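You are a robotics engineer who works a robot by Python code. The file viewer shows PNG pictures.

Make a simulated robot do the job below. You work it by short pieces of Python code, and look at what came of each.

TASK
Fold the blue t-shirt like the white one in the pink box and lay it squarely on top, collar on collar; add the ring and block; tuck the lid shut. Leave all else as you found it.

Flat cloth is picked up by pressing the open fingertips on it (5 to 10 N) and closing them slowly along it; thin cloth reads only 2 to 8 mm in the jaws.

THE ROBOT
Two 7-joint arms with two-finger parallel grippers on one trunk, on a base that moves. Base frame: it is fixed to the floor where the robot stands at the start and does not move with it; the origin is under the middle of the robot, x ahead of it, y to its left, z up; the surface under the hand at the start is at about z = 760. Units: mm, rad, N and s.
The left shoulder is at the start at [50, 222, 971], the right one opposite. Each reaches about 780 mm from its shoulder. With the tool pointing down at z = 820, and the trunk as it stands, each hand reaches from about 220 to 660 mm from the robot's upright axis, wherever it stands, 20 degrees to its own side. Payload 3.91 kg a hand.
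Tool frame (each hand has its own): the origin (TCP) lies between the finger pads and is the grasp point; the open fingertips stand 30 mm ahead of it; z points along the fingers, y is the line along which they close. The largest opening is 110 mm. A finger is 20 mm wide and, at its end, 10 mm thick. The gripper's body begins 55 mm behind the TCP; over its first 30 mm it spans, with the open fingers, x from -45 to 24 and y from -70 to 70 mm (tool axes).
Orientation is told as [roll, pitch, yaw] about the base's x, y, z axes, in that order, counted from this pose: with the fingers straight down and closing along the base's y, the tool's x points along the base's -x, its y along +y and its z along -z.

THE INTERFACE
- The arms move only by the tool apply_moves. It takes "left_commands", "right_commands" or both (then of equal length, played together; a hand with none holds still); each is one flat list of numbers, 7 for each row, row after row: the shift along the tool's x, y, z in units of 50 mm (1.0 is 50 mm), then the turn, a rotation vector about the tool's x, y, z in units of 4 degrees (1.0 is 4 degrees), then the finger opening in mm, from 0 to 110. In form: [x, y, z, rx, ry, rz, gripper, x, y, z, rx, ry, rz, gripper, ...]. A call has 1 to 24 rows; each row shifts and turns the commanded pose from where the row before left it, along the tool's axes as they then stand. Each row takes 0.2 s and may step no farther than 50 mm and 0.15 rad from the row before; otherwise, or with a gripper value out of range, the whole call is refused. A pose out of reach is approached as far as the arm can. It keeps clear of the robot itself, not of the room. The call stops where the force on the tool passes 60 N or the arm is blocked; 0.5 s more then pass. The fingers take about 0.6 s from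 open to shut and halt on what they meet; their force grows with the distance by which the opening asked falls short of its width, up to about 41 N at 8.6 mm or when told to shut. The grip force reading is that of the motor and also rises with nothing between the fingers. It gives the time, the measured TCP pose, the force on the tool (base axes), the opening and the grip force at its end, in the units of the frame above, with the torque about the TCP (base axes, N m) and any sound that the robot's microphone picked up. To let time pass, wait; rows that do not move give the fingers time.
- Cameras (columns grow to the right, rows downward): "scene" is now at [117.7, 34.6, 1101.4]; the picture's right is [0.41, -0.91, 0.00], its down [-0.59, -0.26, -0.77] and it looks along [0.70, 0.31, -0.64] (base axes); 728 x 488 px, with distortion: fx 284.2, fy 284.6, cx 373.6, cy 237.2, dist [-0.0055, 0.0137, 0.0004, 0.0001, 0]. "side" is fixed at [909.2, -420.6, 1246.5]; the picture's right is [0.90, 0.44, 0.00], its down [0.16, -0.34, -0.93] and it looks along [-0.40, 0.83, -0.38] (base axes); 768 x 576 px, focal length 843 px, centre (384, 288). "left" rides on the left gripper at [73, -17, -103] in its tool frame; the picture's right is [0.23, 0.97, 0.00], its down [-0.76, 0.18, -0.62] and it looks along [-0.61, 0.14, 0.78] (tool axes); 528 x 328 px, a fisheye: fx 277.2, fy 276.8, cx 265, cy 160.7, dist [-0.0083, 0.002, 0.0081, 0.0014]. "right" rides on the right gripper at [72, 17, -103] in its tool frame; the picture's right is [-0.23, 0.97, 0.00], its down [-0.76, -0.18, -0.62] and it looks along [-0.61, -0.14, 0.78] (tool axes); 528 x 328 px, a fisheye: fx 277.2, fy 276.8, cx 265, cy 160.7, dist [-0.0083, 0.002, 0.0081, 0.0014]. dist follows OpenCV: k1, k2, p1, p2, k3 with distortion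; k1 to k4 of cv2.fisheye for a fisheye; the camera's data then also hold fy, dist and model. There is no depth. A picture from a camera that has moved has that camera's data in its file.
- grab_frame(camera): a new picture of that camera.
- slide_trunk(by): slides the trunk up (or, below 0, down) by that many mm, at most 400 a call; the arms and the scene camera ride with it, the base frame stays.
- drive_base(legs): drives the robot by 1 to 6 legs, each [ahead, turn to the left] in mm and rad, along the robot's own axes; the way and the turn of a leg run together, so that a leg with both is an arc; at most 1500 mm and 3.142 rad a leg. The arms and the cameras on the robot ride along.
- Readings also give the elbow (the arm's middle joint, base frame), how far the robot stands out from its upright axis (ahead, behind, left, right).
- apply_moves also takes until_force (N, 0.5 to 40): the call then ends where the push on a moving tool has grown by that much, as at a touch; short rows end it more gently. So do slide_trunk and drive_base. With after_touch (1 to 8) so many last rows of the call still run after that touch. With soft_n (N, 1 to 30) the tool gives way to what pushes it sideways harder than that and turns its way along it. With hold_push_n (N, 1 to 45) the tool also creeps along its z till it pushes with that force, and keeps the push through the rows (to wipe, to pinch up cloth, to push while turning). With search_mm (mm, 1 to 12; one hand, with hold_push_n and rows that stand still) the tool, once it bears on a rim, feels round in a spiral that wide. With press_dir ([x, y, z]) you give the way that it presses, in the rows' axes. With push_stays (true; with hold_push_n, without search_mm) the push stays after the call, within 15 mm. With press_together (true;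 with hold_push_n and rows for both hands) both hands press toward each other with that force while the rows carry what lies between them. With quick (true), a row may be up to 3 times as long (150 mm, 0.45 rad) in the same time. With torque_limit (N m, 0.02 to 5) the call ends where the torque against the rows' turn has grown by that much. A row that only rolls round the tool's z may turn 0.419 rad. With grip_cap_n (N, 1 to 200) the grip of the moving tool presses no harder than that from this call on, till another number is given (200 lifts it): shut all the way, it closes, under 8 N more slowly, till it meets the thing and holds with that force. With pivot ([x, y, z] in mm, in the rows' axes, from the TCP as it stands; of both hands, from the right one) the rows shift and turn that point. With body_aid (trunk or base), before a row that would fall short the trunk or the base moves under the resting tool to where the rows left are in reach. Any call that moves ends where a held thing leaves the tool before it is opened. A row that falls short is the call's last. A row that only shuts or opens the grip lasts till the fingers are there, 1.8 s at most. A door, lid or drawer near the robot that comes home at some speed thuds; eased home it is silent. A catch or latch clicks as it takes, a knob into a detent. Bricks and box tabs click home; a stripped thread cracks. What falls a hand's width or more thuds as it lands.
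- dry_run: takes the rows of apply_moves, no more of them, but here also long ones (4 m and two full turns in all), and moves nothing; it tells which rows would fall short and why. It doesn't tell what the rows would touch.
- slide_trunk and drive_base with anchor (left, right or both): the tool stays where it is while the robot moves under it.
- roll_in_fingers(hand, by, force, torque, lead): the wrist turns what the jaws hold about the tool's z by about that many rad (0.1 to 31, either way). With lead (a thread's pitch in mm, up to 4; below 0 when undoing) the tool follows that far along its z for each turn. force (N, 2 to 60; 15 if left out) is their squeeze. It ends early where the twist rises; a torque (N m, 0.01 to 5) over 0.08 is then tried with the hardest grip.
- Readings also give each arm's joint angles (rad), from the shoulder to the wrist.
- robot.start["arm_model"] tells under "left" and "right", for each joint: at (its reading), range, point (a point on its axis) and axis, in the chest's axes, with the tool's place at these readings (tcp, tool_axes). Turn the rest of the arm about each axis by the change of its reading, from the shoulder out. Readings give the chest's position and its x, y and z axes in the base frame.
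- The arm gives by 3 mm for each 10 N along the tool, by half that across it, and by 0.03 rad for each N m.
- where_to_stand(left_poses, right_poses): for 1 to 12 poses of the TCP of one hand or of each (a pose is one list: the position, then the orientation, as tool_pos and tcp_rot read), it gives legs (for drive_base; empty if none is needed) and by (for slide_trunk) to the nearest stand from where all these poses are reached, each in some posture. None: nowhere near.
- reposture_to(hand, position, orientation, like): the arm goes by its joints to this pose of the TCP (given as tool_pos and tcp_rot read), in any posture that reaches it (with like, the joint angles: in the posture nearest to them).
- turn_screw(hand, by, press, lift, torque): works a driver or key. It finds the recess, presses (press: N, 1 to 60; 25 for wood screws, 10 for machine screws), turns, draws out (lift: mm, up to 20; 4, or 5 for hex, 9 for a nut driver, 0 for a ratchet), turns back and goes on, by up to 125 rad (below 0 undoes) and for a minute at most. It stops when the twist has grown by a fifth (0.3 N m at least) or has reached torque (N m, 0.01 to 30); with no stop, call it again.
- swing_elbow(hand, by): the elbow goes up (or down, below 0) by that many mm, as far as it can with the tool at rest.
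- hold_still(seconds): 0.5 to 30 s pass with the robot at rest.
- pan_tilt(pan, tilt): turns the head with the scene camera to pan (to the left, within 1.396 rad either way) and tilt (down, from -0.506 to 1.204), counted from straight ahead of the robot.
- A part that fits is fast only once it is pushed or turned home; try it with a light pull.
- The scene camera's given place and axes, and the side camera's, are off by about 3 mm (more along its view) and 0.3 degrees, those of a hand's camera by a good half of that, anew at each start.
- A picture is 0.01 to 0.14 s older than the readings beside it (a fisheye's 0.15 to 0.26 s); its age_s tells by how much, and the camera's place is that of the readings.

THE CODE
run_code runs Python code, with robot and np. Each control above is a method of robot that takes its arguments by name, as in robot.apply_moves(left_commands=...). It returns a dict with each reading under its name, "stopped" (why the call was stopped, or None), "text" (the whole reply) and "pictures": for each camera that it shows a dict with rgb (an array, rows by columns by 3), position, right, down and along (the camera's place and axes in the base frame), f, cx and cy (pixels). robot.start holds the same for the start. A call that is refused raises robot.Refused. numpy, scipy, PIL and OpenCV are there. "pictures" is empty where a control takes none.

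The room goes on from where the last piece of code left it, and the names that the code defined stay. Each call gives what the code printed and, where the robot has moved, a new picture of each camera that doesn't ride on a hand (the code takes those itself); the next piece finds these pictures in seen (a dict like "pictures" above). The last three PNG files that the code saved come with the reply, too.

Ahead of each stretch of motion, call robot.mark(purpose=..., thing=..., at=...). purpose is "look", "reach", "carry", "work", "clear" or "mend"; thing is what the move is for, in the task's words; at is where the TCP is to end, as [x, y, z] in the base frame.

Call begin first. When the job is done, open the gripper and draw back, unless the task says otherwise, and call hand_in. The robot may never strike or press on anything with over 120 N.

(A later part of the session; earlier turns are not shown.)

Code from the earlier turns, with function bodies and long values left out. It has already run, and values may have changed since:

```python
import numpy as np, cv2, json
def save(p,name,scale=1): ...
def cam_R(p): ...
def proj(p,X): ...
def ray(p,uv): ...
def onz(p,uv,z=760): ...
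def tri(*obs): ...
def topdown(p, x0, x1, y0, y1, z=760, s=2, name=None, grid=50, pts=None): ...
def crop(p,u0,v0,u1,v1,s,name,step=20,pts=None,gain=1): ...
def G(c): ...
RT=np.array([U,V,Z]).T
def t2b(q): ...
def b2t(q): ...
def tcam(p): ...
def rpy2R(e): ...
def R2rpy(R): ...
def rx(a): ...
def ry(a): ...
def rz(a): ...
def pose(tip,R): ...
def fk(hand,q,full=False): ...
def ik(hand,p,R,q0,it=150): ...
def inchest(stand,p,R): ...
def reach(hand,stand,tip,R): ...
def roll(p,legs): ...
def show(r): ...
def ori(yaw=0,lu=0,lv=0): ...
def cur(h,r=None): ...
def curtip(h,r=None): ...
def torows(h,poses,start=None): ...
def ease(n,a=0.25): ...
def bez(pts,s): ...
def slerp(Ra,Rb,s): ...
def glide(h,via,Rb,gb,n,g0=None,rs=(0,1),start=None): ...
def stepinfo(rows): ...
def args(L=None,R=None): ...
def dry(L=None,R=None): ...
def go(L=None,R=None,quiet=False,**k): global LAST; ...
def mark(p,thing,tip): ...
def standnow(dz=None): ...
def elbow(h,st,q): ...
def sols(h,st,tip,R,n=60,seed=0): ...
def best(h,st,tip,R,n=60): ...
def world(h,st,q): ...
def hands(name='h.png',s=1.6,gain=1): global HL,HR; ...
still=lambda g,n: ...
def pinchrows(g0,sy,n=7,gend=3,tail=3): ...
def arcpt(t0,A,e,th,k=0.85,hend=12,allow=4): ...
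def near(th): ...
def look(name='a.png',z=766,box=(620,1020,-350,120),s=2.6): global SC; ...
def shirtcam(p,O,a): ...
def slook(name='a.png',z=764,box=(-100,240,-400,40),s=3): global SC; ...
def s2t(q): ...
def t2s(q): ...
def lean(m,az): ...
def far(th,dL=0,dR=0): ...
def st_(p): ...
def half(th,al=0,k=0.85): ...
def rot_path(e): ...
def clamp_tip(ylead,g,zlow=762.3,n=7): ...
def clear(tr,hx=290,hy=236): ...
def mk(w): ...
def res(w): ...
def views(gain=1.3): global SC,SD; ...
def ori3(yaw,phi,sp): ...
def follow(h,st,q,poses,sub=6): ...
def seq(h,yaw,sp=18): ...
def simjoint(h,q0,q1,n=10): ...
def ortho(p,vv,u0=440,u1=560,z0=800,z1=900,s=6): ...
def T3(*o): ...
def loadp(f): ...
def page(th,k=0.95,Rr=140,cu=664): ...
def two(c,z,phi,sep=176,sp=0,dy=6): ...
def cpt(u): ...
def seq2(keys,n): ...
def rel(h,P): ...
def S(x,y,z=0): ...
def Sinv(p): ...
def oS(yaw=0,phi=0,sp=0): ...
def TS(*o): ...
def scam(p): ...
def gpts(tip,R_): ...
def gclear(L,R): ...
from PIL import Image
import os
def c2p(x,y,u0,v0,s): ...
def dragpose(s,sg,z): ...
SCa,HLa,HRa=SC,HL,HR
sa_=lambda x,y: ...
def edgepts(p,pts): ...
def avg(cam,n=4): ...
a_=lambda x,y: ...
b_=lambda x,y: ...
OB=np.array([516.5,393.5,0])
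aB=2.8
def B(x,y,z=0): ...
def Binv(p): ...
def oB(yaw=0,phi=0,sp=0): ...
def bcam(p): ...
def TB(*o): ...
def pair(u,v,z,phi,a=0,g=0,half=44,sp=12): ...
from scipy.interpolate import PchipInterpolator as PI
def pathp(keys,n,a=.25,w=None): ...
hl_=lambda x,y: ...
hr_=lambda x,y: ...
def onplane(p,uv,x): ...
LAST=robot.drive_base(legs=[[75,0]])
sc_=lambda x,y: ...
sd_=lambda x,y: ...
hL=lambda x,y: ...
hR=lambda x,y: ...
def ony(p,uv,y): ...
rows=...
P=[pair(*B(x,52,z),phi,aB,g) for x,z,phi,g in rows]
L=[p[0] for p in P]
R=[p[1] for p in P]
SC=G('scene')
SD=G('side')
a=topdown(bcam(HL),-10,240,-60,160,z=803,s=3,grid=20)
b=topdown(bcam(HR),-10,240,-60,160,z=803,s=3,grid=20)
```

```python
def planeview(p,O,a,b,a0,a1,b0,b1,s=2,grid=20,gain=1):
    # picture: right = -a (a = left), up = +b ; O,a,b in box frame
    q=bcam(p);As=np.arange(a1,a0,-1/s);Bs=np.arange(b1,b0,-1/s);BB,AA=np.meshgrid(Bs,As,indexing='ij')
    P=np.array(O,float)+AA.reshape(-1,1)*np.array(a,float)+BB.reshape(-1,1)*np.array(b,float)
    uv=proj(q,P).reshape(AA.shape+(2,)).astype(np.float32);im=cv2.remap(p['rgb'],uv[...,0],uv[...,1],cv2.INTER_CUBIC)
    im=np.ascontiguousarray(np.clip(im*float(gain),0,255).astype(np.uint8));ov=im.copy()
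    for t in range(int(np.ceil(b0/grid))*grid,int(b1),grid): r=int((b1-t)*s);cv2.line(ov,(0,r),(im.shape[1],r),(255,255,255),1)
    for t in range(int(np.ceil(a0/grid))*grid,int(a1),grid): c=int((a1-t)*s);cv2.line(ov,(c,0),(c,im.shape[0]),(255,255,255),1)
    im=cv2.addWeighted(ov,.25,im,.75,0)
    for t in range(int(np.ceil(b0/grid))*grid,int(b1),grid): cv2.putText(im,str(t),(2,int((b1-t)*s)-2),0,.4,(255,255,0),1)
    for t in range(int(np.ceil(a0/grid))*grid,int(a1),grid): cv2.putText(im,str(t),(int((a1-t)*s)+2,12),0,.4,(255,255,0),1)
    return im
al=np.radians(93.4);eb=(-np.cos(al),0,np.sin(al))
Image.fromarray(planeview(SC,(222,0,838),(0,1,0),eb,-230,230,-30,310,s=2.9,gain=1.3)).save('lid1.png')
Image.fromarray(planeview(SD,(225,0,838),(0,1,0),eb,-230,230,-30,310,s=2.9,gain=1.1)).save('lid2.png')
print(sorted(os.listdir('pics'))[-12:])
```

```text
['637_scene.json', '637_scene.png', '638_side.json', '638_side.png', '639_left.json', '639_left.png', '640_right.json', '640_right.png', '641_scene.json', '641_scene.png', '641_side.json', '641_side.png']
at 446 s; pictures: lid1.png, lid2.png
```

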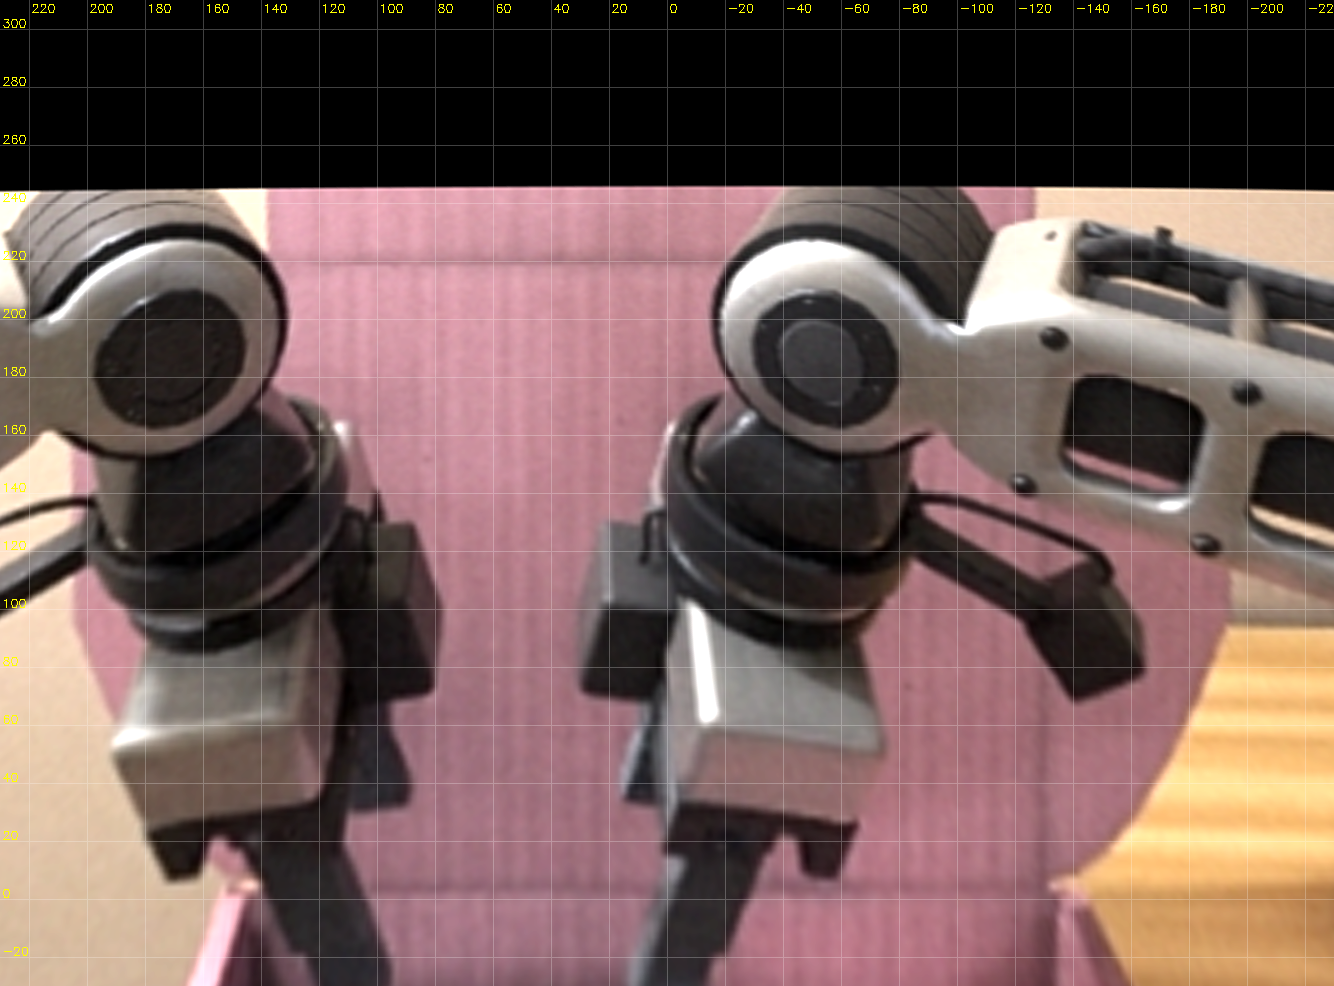

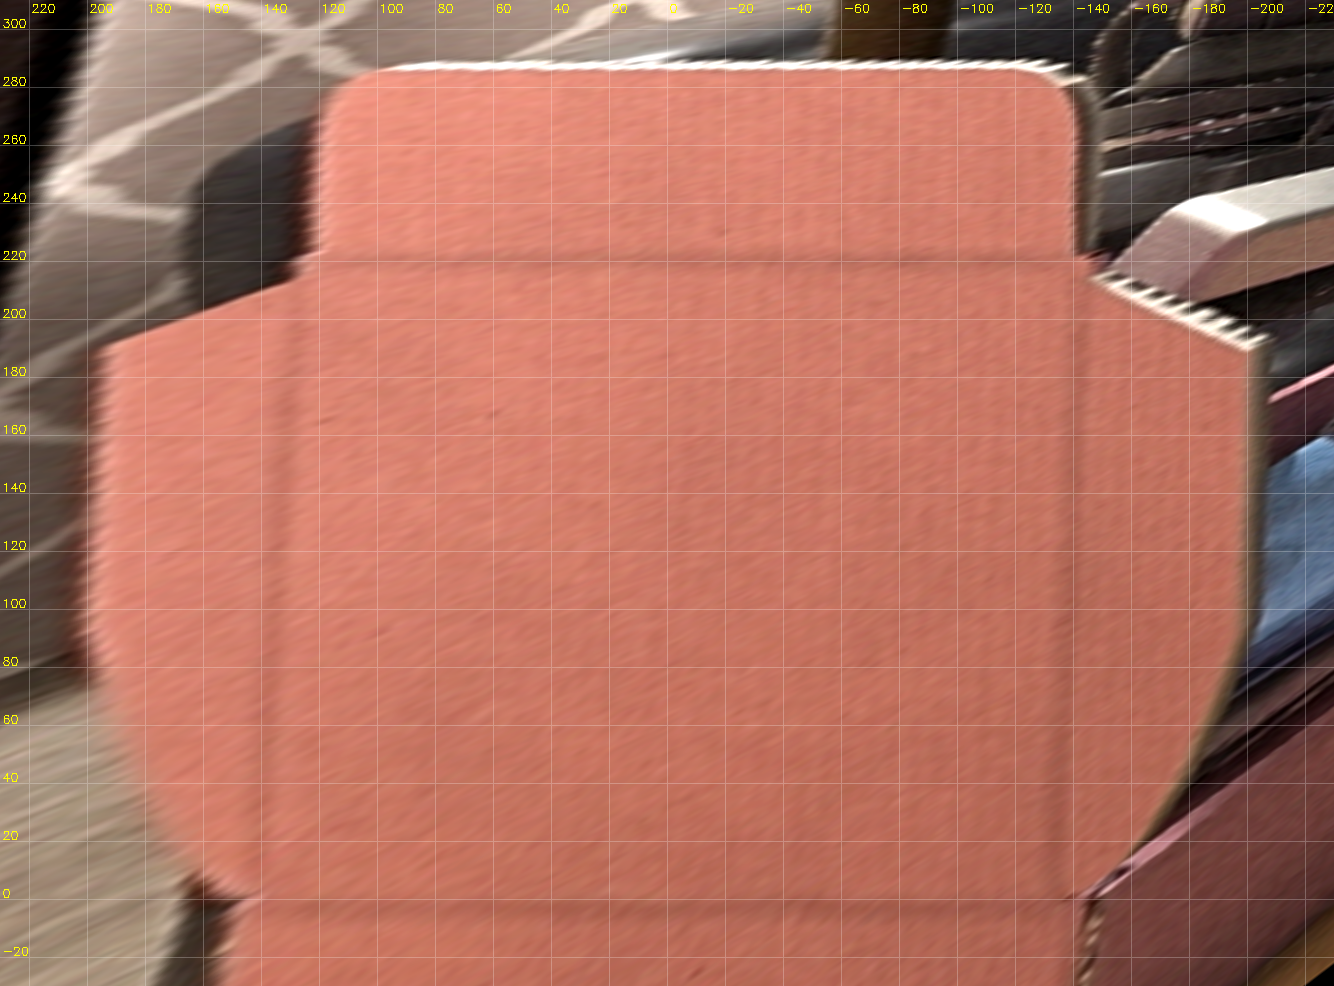

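```python
def handpts(tip,R_,g,h):
    P=[]
    for zb,t in((0,10),(22,11),(30,16),(55,18),(85,20)):
        for sx in(-10,10):
            for sy in(-1,1): P+=[[sx,sy*g/2,-zb],[sx,sy*(g/2+t),-zb]]
    for zb in(85,100,115,130):
        for x in(-45,-22,0,24):
            for y in np.linspace(-70,70,9): P.append([x,y,-zb])
    for zb in(115,135,160):
        for y in(-22,0,22): P.append([-60,y,-zb])
    for zb in(150,185,220,250):
        for a in np.arange(0,6.28,.785): P.append([48*np.cos(a),48*np.sin(a),-zb])
    cy=-17 if h=='left' else 17
    P+=[[80+dx,cy+dy,-143+dz] for dx in(-20,0,20) for dy in(-20,0,20) for dz in(-22,0,22)]
    W=t2b(tip)+np.array(P,float)@R_.T
    return (W@RT-OB)@rz(aB)    # box frame
print(handpts(curtip('right'),cur('right')[1],0,'right')[0],Binv(curtip('right')))
def boxd(P,lo,hi):
    d=np.maximum(np.array(lo)-P,P-np.array(hi));return np.where((d>0).any(1),np.linalg.norm(np.maximum(d,0),axis=1),d.max(1))
def lidco(P,al):
    a=np.radians(al);q=P-[223.5,0,839];return np.c_[q@[-np.cos(a),0,np.sin(a)],q[:,1],q@[-np.sin(a),0,-np.cos(a)]]  # s,y,w
def envd(p,h,al=93.4,flat=True):
    P=handpts(p[0],p[1],p[2],h)
    o=dict(front=boxd(P,(0,-145,761),(3,151,839)).min(),R=boxd(P,(0,-145,761),(225,-134,839)).min(),L=boxd(P,(0,140,761),(225,151,839)).min(),back=boxd(P,(222,-145,761),(225,151,839)).min(),pile=boxd(P,(30,-26,761),(205,130,812)).min(),table=P[:,2].min()-761)
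    Q=lidco(P,al);o['lid']=boxd(Q,(0,-131,-2),(220,140,2)).min()
    if flat:o['lid']=min(o['lid'],boxd(Q,(0,-197,-2),(212,206,2)).min(),boxd(Q,(0,-128,-2),(288,138,2)).min())
    return o
def envmin(PP,h,**k):
    ds=[envd(p,h,**k) for p in PP];return {n:round(min(d[n] for d in ds)) for n in ds[0]}
qL=np.array(LAST['left_joint angles']);qR=np.array(LAST['right_joint angles']);st=standnow()
Rring=ori3(90,0,-16)
R=glide('right',[(640,370,925),(570,150,915),(567,-190,900),(567,-205,822)],Rring,88,20,rs=(.05,.8))
L=glide('left',[B(120,100,900),B(90,80,1050),B(140,25,1150)],oB(-90,45,-8),70,20,rs=(.05,.9))
dry(L,R);print(envmin(R,'right'),envmin(L,'left'),min(gclear(L,R)))
for h,PP,q in(('left',L,qL),('right',R,qR)):
    o=follow(h,st,q,PP[::4]+[PP[-1]]);print(h);[print('  ',x) for x in o]
    if h=='left':qL1=np.array(o[-1][0])
    else:qR1=np.array(o[-1][0])
def flappose(gam,al=93.4,d=12,y=5,sp=-8,g=9):
    a=np.radians(al);cr=np.array([223.5-220*np.cos(a),y,839+220*np.sin(a)]);phi=90-al+gam;f=np.radians(phi)
    return (B(*(cr+d*np.array([-np.sin(f),0,np.cos(f)]))),oB(-90,phi,sp),g)
PP=[flappose(g_) for g_ in(48,70,90,110,132)]
[print('  ',x) for x in follow('left',st,qL1,PP)];print([envmin([p],'left',flat=False) for p in PP])
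```

```text
[172.5  17.6 877.7] [173.2   7.8 875.7]
{'left_commands': (np.float64(20.5), np.float64(0.037)), 'right_commands': (np.float64(43.5), np.float64(0.053))}
every row is in reach
{'front': 78, 'R': 58, 'L': 128, 'back': 51, 'pile': 53, 'table': 58, 'lid': 17} {'front': 118, 'R': 222, 'L': 43, 'back': 50, 'pile': 52, 'table': 103, 'lid': 16} 27
left
   ([1.56, 0.5, -1.52, 1.61, 1.38, -1.28, -0.49], np.float64(0.1), np.float64(0.0), [451.0, 778.0, 1067.0])
   ([1.67, 0.56, -1.55, 1.8, 1.38, -1.3, -0.35], np.float64(0.1), np.float64(0.0), [441.0, 793.0, 1096.0])
   ([1.89, 0.54, -1.57, 1.93, 1.41, -1.35, -0.2], np.float64(0.2), np.float64(0.0), [431.0, 789.0, 1154.0])
   ([2.1, 0.46, -1.58, 1.88, 1.45, -1.37, -0.16], np.float64(0.2), np.float64(0.0), [419.0, 764.0, 1209.0])
   ([2.22, 0.33, -1.57, 1.71, 1.47, -1.4, -0.21], np.float64(0.2), np.float64(0.0), [413.0, 730.0, 1243.0])
   ([2.23, 0.29, -1.56, 1.63, 1.49, -1.4, -0.26], np.float64(0.0), np.float64(0.0), [414.0, 718.0, 1248.0])
right
   ([1.55, 0.47, -1.5, 1.61, 1.35, -1.31, -0.42], np.float64(0.1), np.float64(0.0), [504.0, 95.0, 1065.0])
   ([1.7, 0.74, -1.58, 1.88, 1.5, -1.38, -0.42], np.float64(0.0), np.float64(0.0), [466.0, 23.0, 1100.0])
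   ([1.85, 1.15, -1.72, 2.0, 1.58, -1.56, -0.7], np.float64(0.0), np.float64(0.0), [375.0, -62.0, 1106.0])
   ([1.84, 1.43, -1.74, 1.83, 1.42, -1.71, -1.13], np.float64(0.0), np.float64(0.0), [303.0, -95.0, 1083.0])
   ([1.59, 1.52, -1.62, 1.45, 1.3, -1.55, -1.56], np.float64(0.0), np.float64(0.0), [279.0, -101.0, 1069.0])
   ([1.41, 1.5, -1.52, 1.35, 1.3, -1.44, -1.62], np.float64(0.1), np.float64(0.0), [283.0, -101.0, 1064.0])
   ([1.96, 0.18, -1.59, 1.4, 1.26, -1.28, -0.35], np.float64(0.1), np.float64(0.0), [460.0, 688.0, 1183.0])
   ([1.88, 0.25, -1.65, 1.71, 0.71, -1.28, -0.02], np.float64(0.0), np.float64(0.0), [465.0, 709.0, 1158.0])
   ([1.69, 0.26, -1.69, 1.82, 0.13, -1.38, 0.11], np.float64(0.1), np.float64(0.0), [476.0, 713.0, 1102.0])
   ([1.37, 0.26, -1.61, 1.75, -0.51, -1.36, 0.07], np.float64(0.2), np.float64(0.0), [472.0, 712.0, 1011.0])
   ([1.11, 0.2, -1.5, 1.48, -1.19, -1.23, 0.26], np.float64(0.1), np.float64(0.0), [452.0, 693.0, 941.0])
[{'front': 265, 'R': 254, 'L': 250, 'back': 217, 'pile': 244, 'table': 295, 'lid': 10}, {'front': 224, 'R': 223, 'L': 216, 'back': 211, 'pile': 219, 'table': 270, 'lid': 10}, {'front': 179, 'R': 189, 'L': 183, 'back': 176, 'pile': 182, 'table': 233, 'lid': 9}, {'front': 99, 'R': 158, 'L': 132, 'back': 137, 'pile': 130, 'table': 177, 'lid': 3}, {'front': 56, 'R': 134, 'L': 75, 'back': 93, 'pile': 47, 'table': 98, 'lid': -2}]
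at 446 s; pictures: scene, side
```

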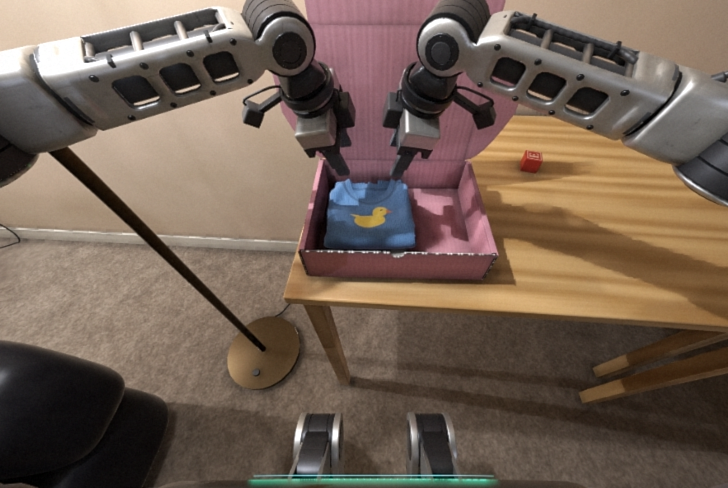

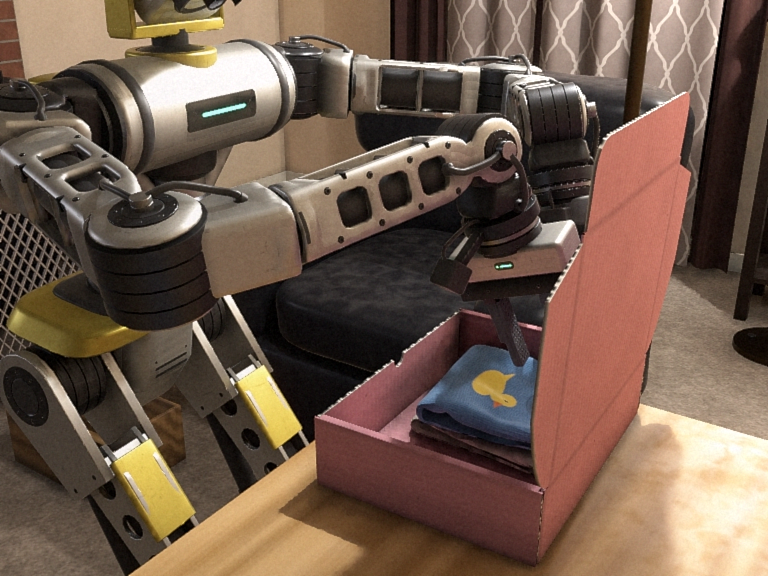

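```python
mark('reach','ring',(567,-218,765))
go(L,R)
HR=G('right');SC=G('scene')
crop(HR,100,0,460,260,3.4,'hr.png',gain=1.1)
Image.fromarray(topdown(tcam(HR),500,640,-290,-150,z=769,s=5,grid=10)).save('td.png')
```

```text
t 450.3 stopped None
left tip [ 653.8  424.7 1150.2] z [0.71, -0.11, -0.7] y [0.71, 0.04, 0.71] F [-1.3  0.3 -0.8] gap 70.4 gf 0.1 elb [ 447.6  711.9 1199. ]
right tip [ 567.  -204.8  823.3] z [0.0, -0.28, -0.96] y [-1.0, -0.0, -0.0] F [0.4 0.9 2. ] gap 88.1 gf 0.0 elb [ 282.3 -100.9 1061. ]
stand [155.5 411.2] 4.13 chest z 1069.2
at 450 s; pictures: scene, side, hr.png, td.png
```

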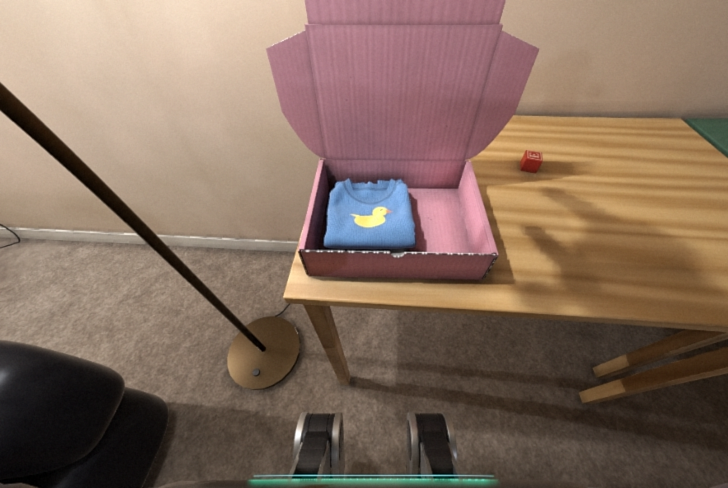

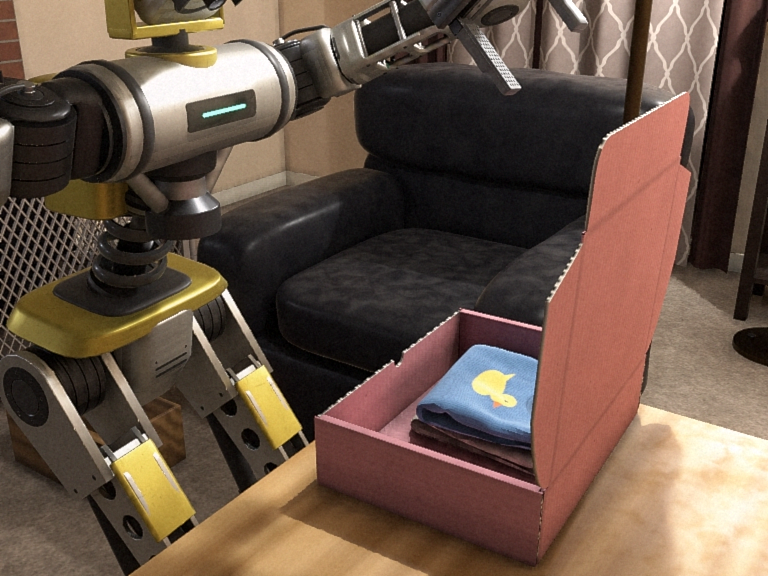

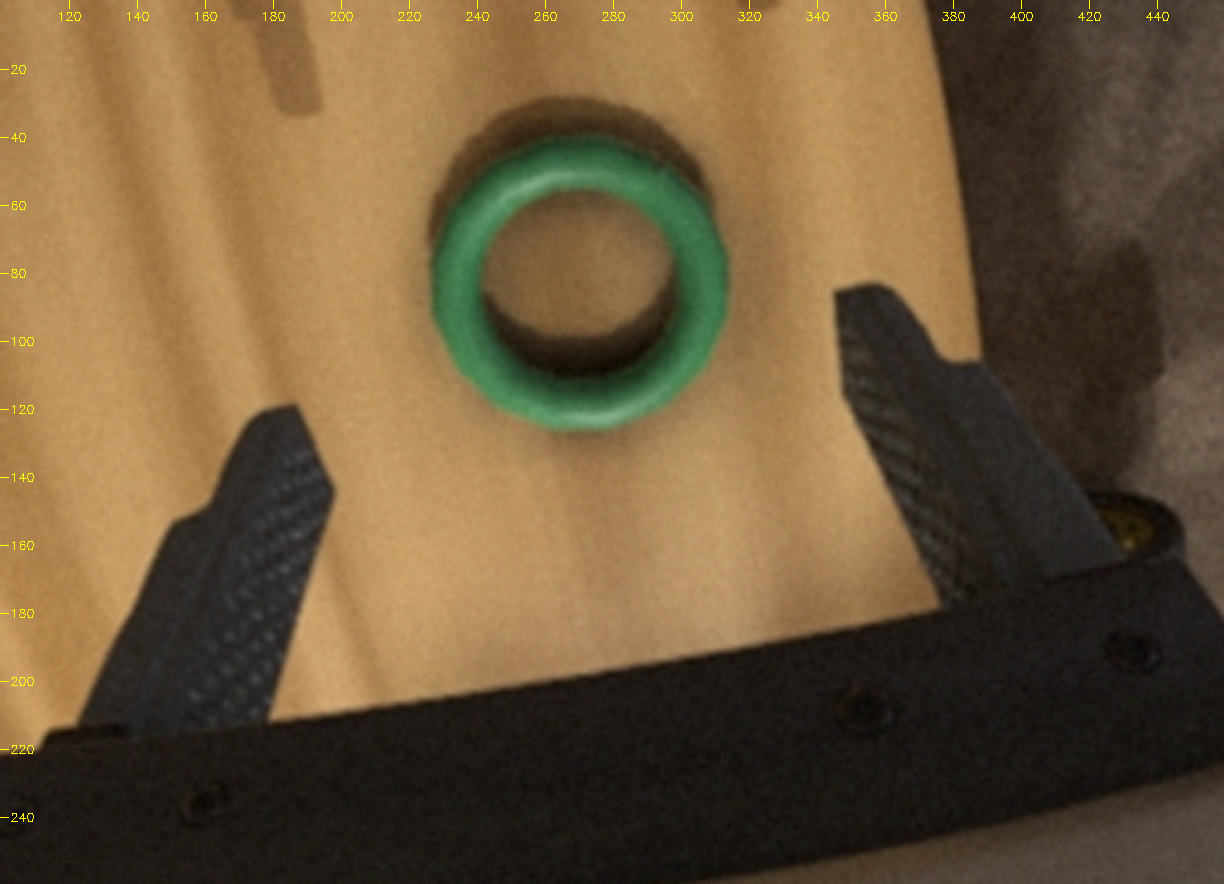

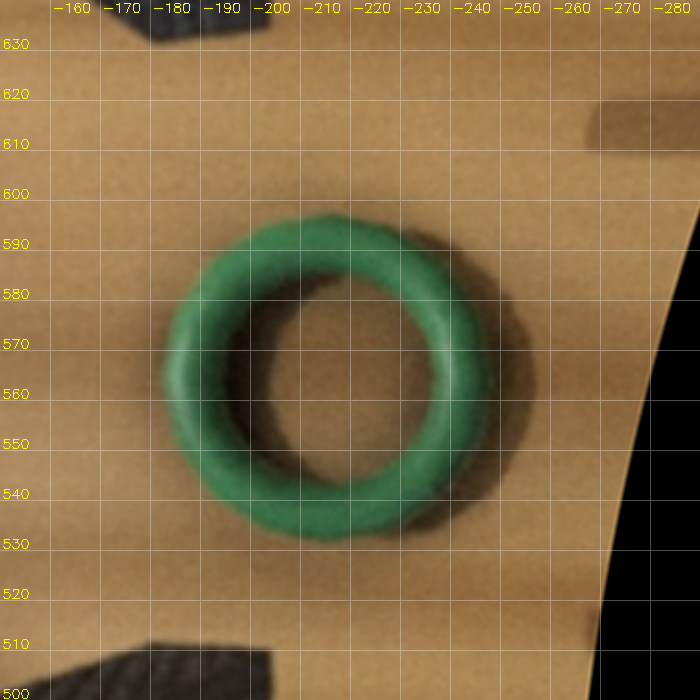

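```python
Rring=ori3(90,0,-9)
R=glide('right',[(564.5,-213,790),(564.5,-215.5,763.2)],Rring,80,8)
dry(None,R)
go(None,R)
LAST=robot.apply_moves(right_commands=still(0,1),grip_cap_n=15);show(LAST)
HR=G('right');crop(HR,100,0,460,260,3.4,'hr.png',gain=1.2)
```

```text
{'right_commands': (np.float64(10.2), np.float64(0.021))}
every row is in reach
t 452.2 stopped None
left tip [ 653.9  424.9 1150. ] z [0.71, -0.11, -0.7] y [0.71, 0.04, 0.71] F [-1.5 -0.4  0. ] gap 70.4 gf 0.0 elb [ 447.4  712.9 1198. ]
right tip [ 563.5 -215.8  762.5] z [-0.0, -0.16, -0.99] y [-1.0, 0.0, 0.0] F [0.8 1.  0.6] gap 81.1 gf 0.1 elb [ 296.8  -96.7 1048. ]
stand [155.5 411.1] 4.13 chest z 1069.2
t 453.9 stopped None
left tip [ 653.9  424.8 1150. ] z [0.71, -0.11, -0.7] y [0.71, 0.04, 0.71] F [-1.4 -0.1  0. ] gap 70.4 gf 0.0 elb [ 447.4  712.9 1198. ]
right tip [ 563.5 -215.7  763. ] z [-0.0, -0.16, -0.99] y [-1.0, 0.0, 0.0] F [1.  0.7 1.8] gap 67.0 gf 11.9 elb [ 296.8  -96.7 1048. ]
stand [155.5 411.1] 4.13 chest z 1069.2
at 454 s; pictures: scene, side, hr.png
```

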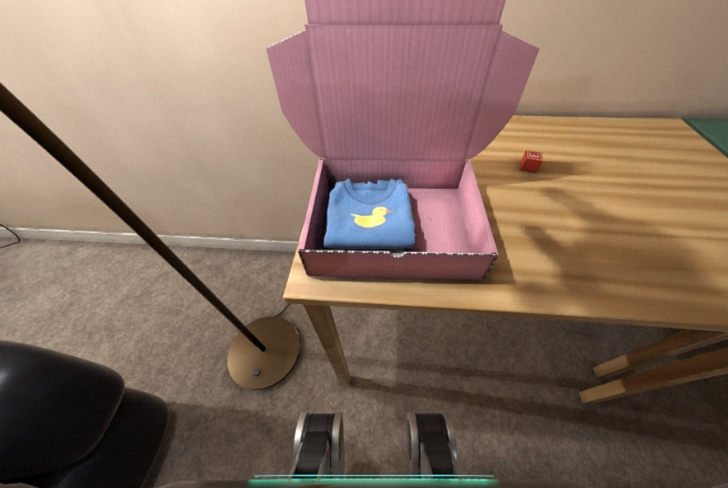

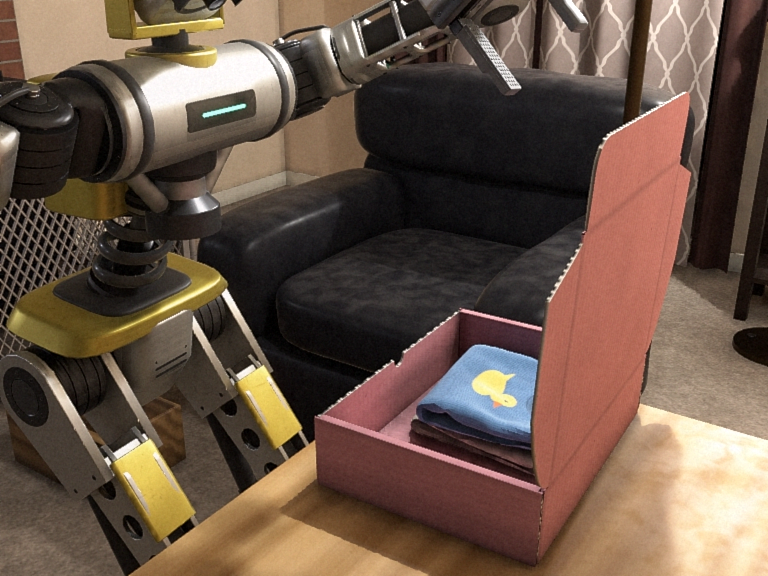

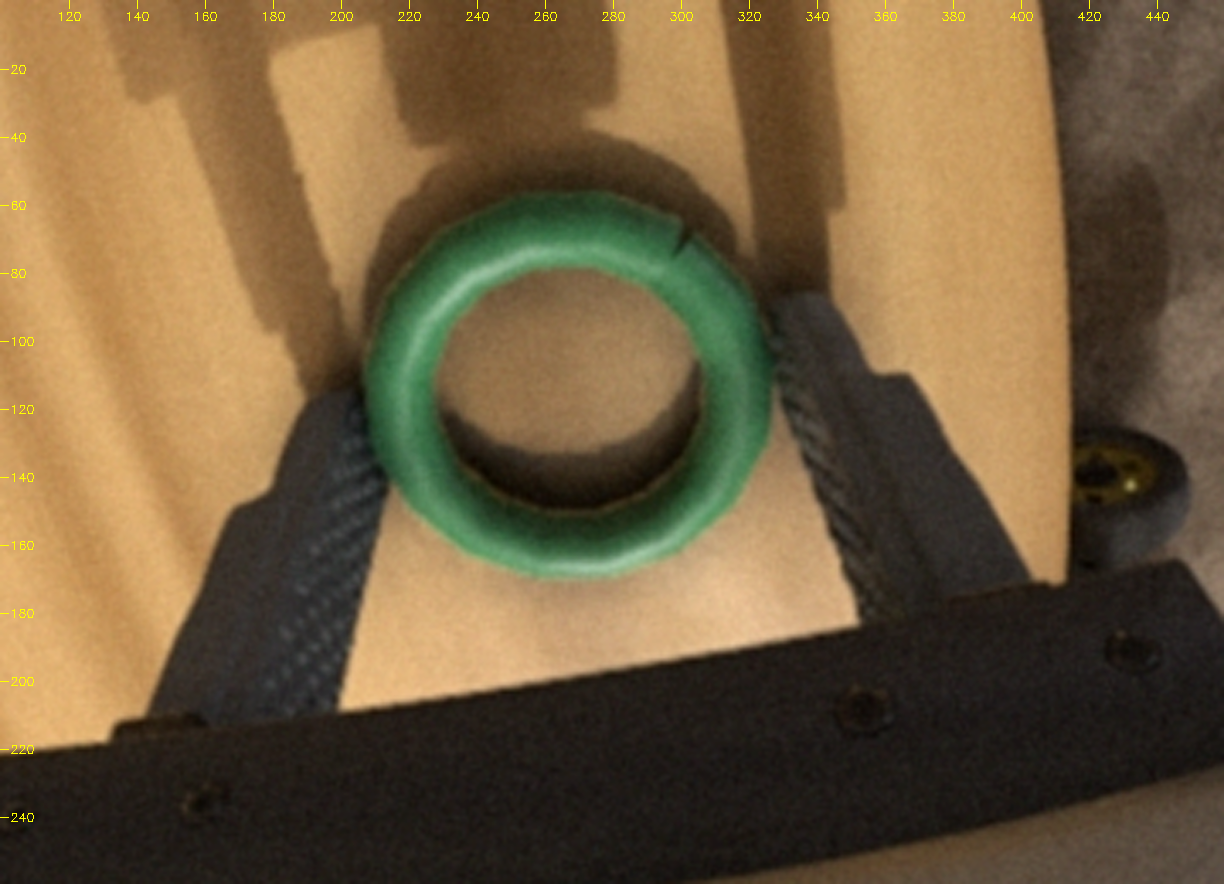

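```python
def spl(h,pts,R_end,g,n,rs=(0,1),a=.2,g0=None):
    p,Ra=cur(h);K=np.array([curtip(h)]+[np.array(q,float) for q in pts]);d=np.r_[0,np.cumsum(np.linalg.norm(np.diff(K,axis=0),axis=1)**.75)]
    f=PI(d/d[-1],K,axis=0);g0=g if g0 is None else g0
    return [(f(e),slerp(Ra,R_end,np.clip((e-rs[0])/(rs[1]-rs[0]),0,1)),g0+(g-g0)*min(1,1.3*e)) for e in ease(n,a)]
Rput=oB(90,0,-9)
R=spl('right',[(566,-205,810),(578,-80,875),(592,200,895),B(80,-82,875),B(80,-79,815),B(80,-79,767.5)],Rput,0,24,rs=(.1,.7))
dry(None,R);print(envmin([(p[0],p[1],67) for p in R],'right'))
print([np.round(Binv(p[0])).tolist() for p in R[12:]])
```

```text
{'right_commands': (np.float64(46.3), np.float64(0.004))}
every row is in reach
{'front': 9, 'R': 45, 'L': 145, 'back': 72, 'pile': 32, 'table': 3, 'lid': 72}
[[60.0, -258.0, 894.0], [64.0, -216.0, 895.0], [68.0, -176.0, 894.0], [74.0, -132.0, 890.0], [78.0, -96.0, 883.0], [80.0, -82.0, 873.0], [80.0, -80.0, 845.0], [80.0, -79.0, 814.0], [80.0, -79.0, 793.0], [80.0, -79.0, 779.0], [80.0, -79.0, 770.0], [80.0, -79.0, 768.0]]
at 454 s; pictures: scene, side
```

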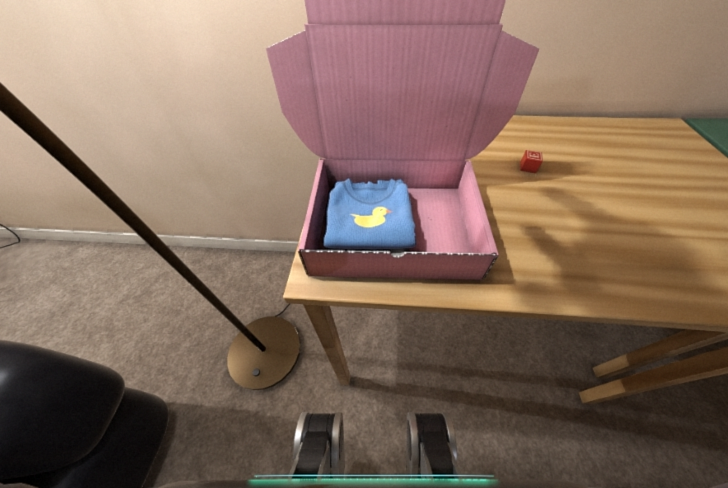

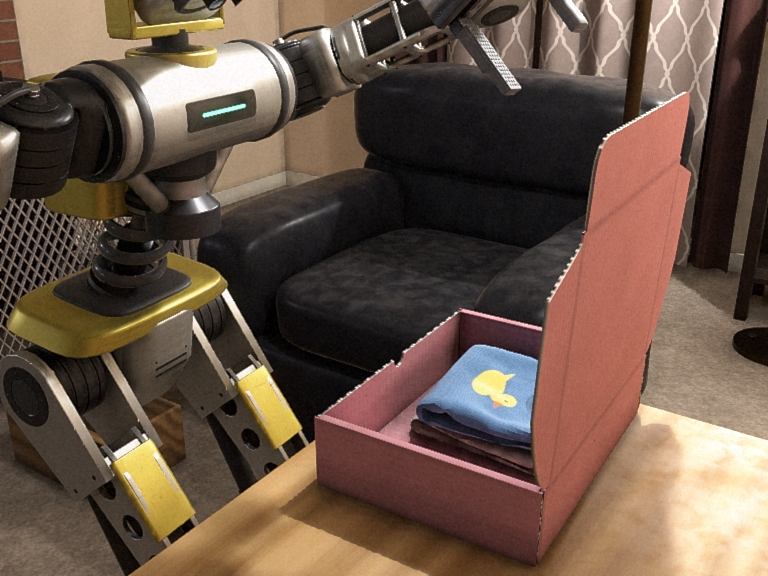

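```python
R=spl('right',[(566,-205,810),(580,-80,875),(596,200,895),B(84,-81,878),B(84,-78,818),B(84,-78,767.5)],Rput,0,24,rs=(.1,.7))
mark('carry','ring',B(84,-78,767.5))
go(None,R)
HR=G('right');crop(HR,40,0,500,260,2.8,'hr.png',gain=1.2)
SC=G('scene');crop(SC,480,130,580,200,10,'c.png',gain=1.1)
```

```text
t 459.3 stopped None
left tip [ 653.8  424.9 1150. ] z [0.71, -0.11, -0.7] y [0.71, 0.04, 0.71] F [-1.3  0.7  0.2] gap 70.4 gf 0.1 elb [ 447.4  712.9 1199. ]
right tip [603.3 320.1 767.2] z [0.01, -0.16, -0.99] y [-1.0, -0.05, 0.0] F [-1.2 -1.2  1.4] gap 67.0 gf 12.7 elb [ 498.4   88.5 1028. ]
stand [155.5 411.1] 4.13 chest z 1069.2
at 459 s; pictures: scene, side, hr.png, c.png
```

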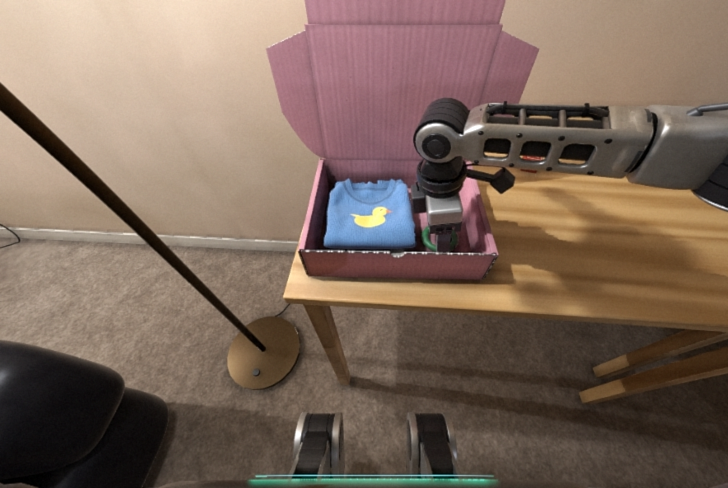

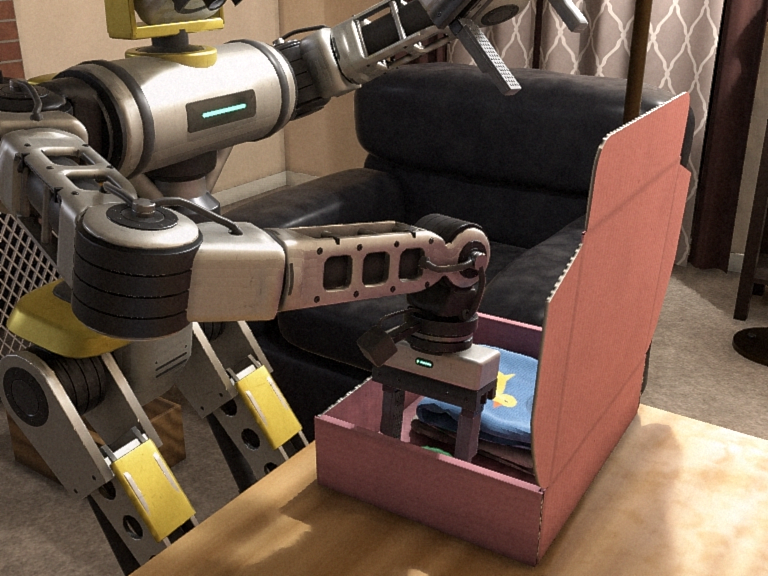

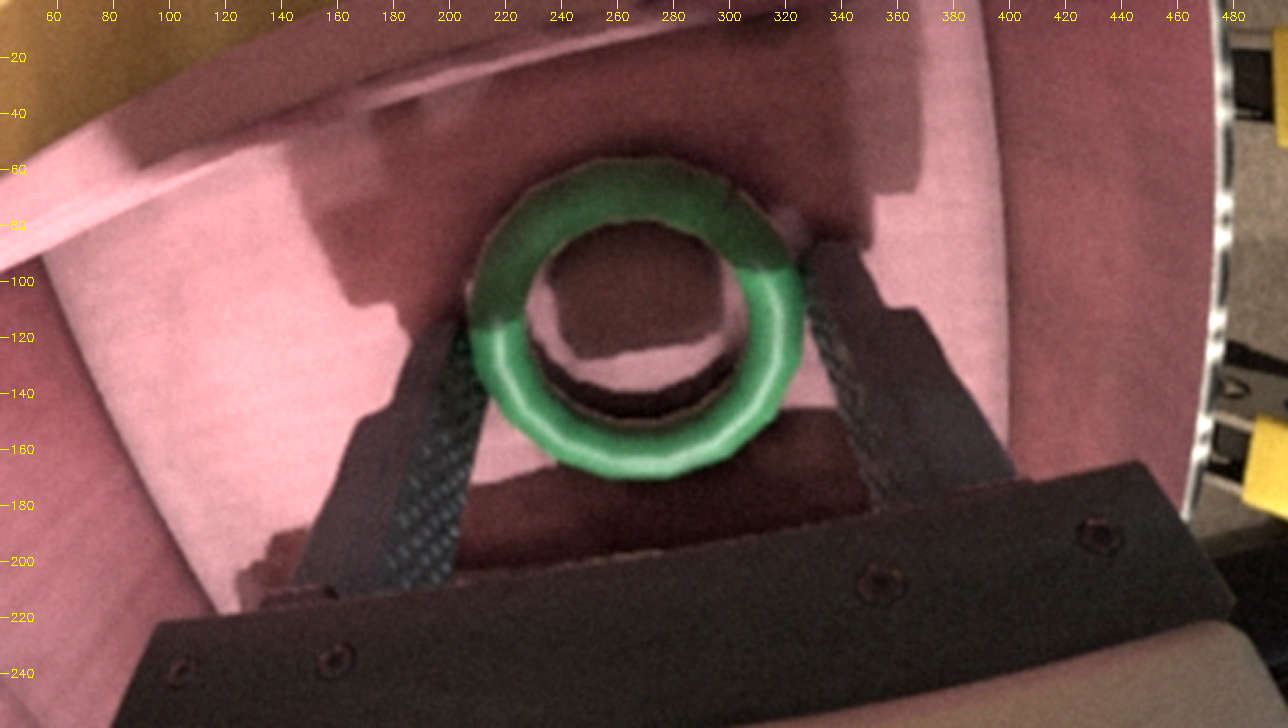

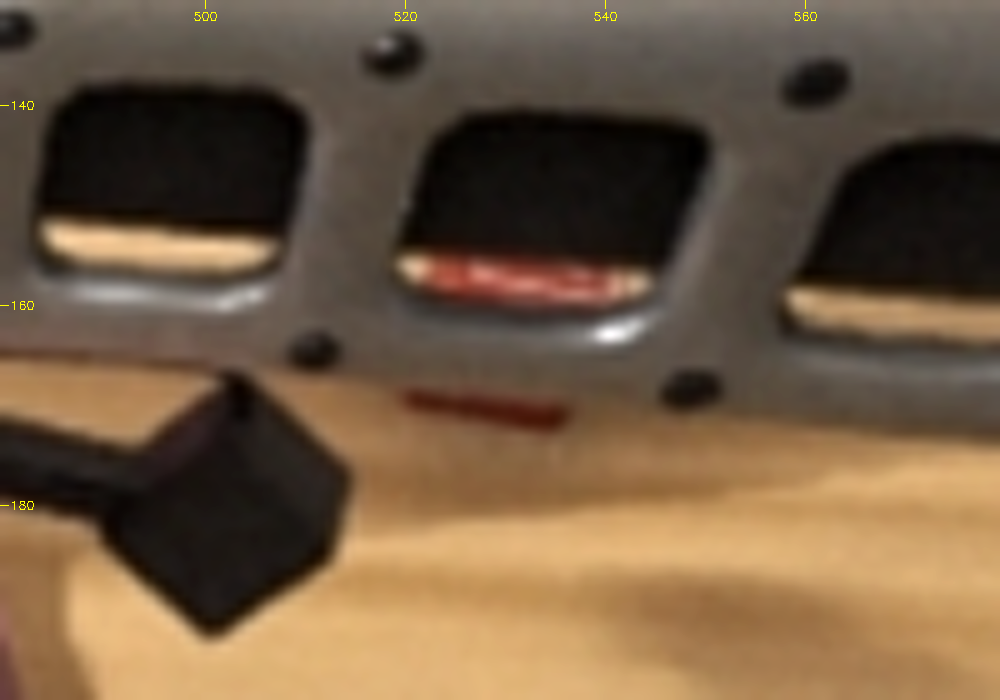

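```python
fs=sorted(f for f in os.listdir('pics') if f.endswith('scene.png'));print(fs[-8:])
P1=loadp('pics/'+fs[-3]);crop(P1,505,140,560,185,16,'c.png',gain=1.1,step=5)
ims=[topdown(tcam(p),780,890,40,150,z=794,s=6,grid=10) for p in (P1,HLa)]
Image.fromarray(np.hstack(ims)).save('td.png')
SCfull=P1
Image.fromarray(planeview(P1,(222,0,838),(0,1,0),eb,-230,230,-30,260,s=2.9,gain=1.2)).save('lid1.png')
```

```text
['641_scene.png', '643_scene.png', '646_scene.png', '647_scene.png', '652_scene.png', '654_scene.png', '657_scene.png', '658_scene.png']
at 459 s; pictures: c.png, td.png, lid1.png
```

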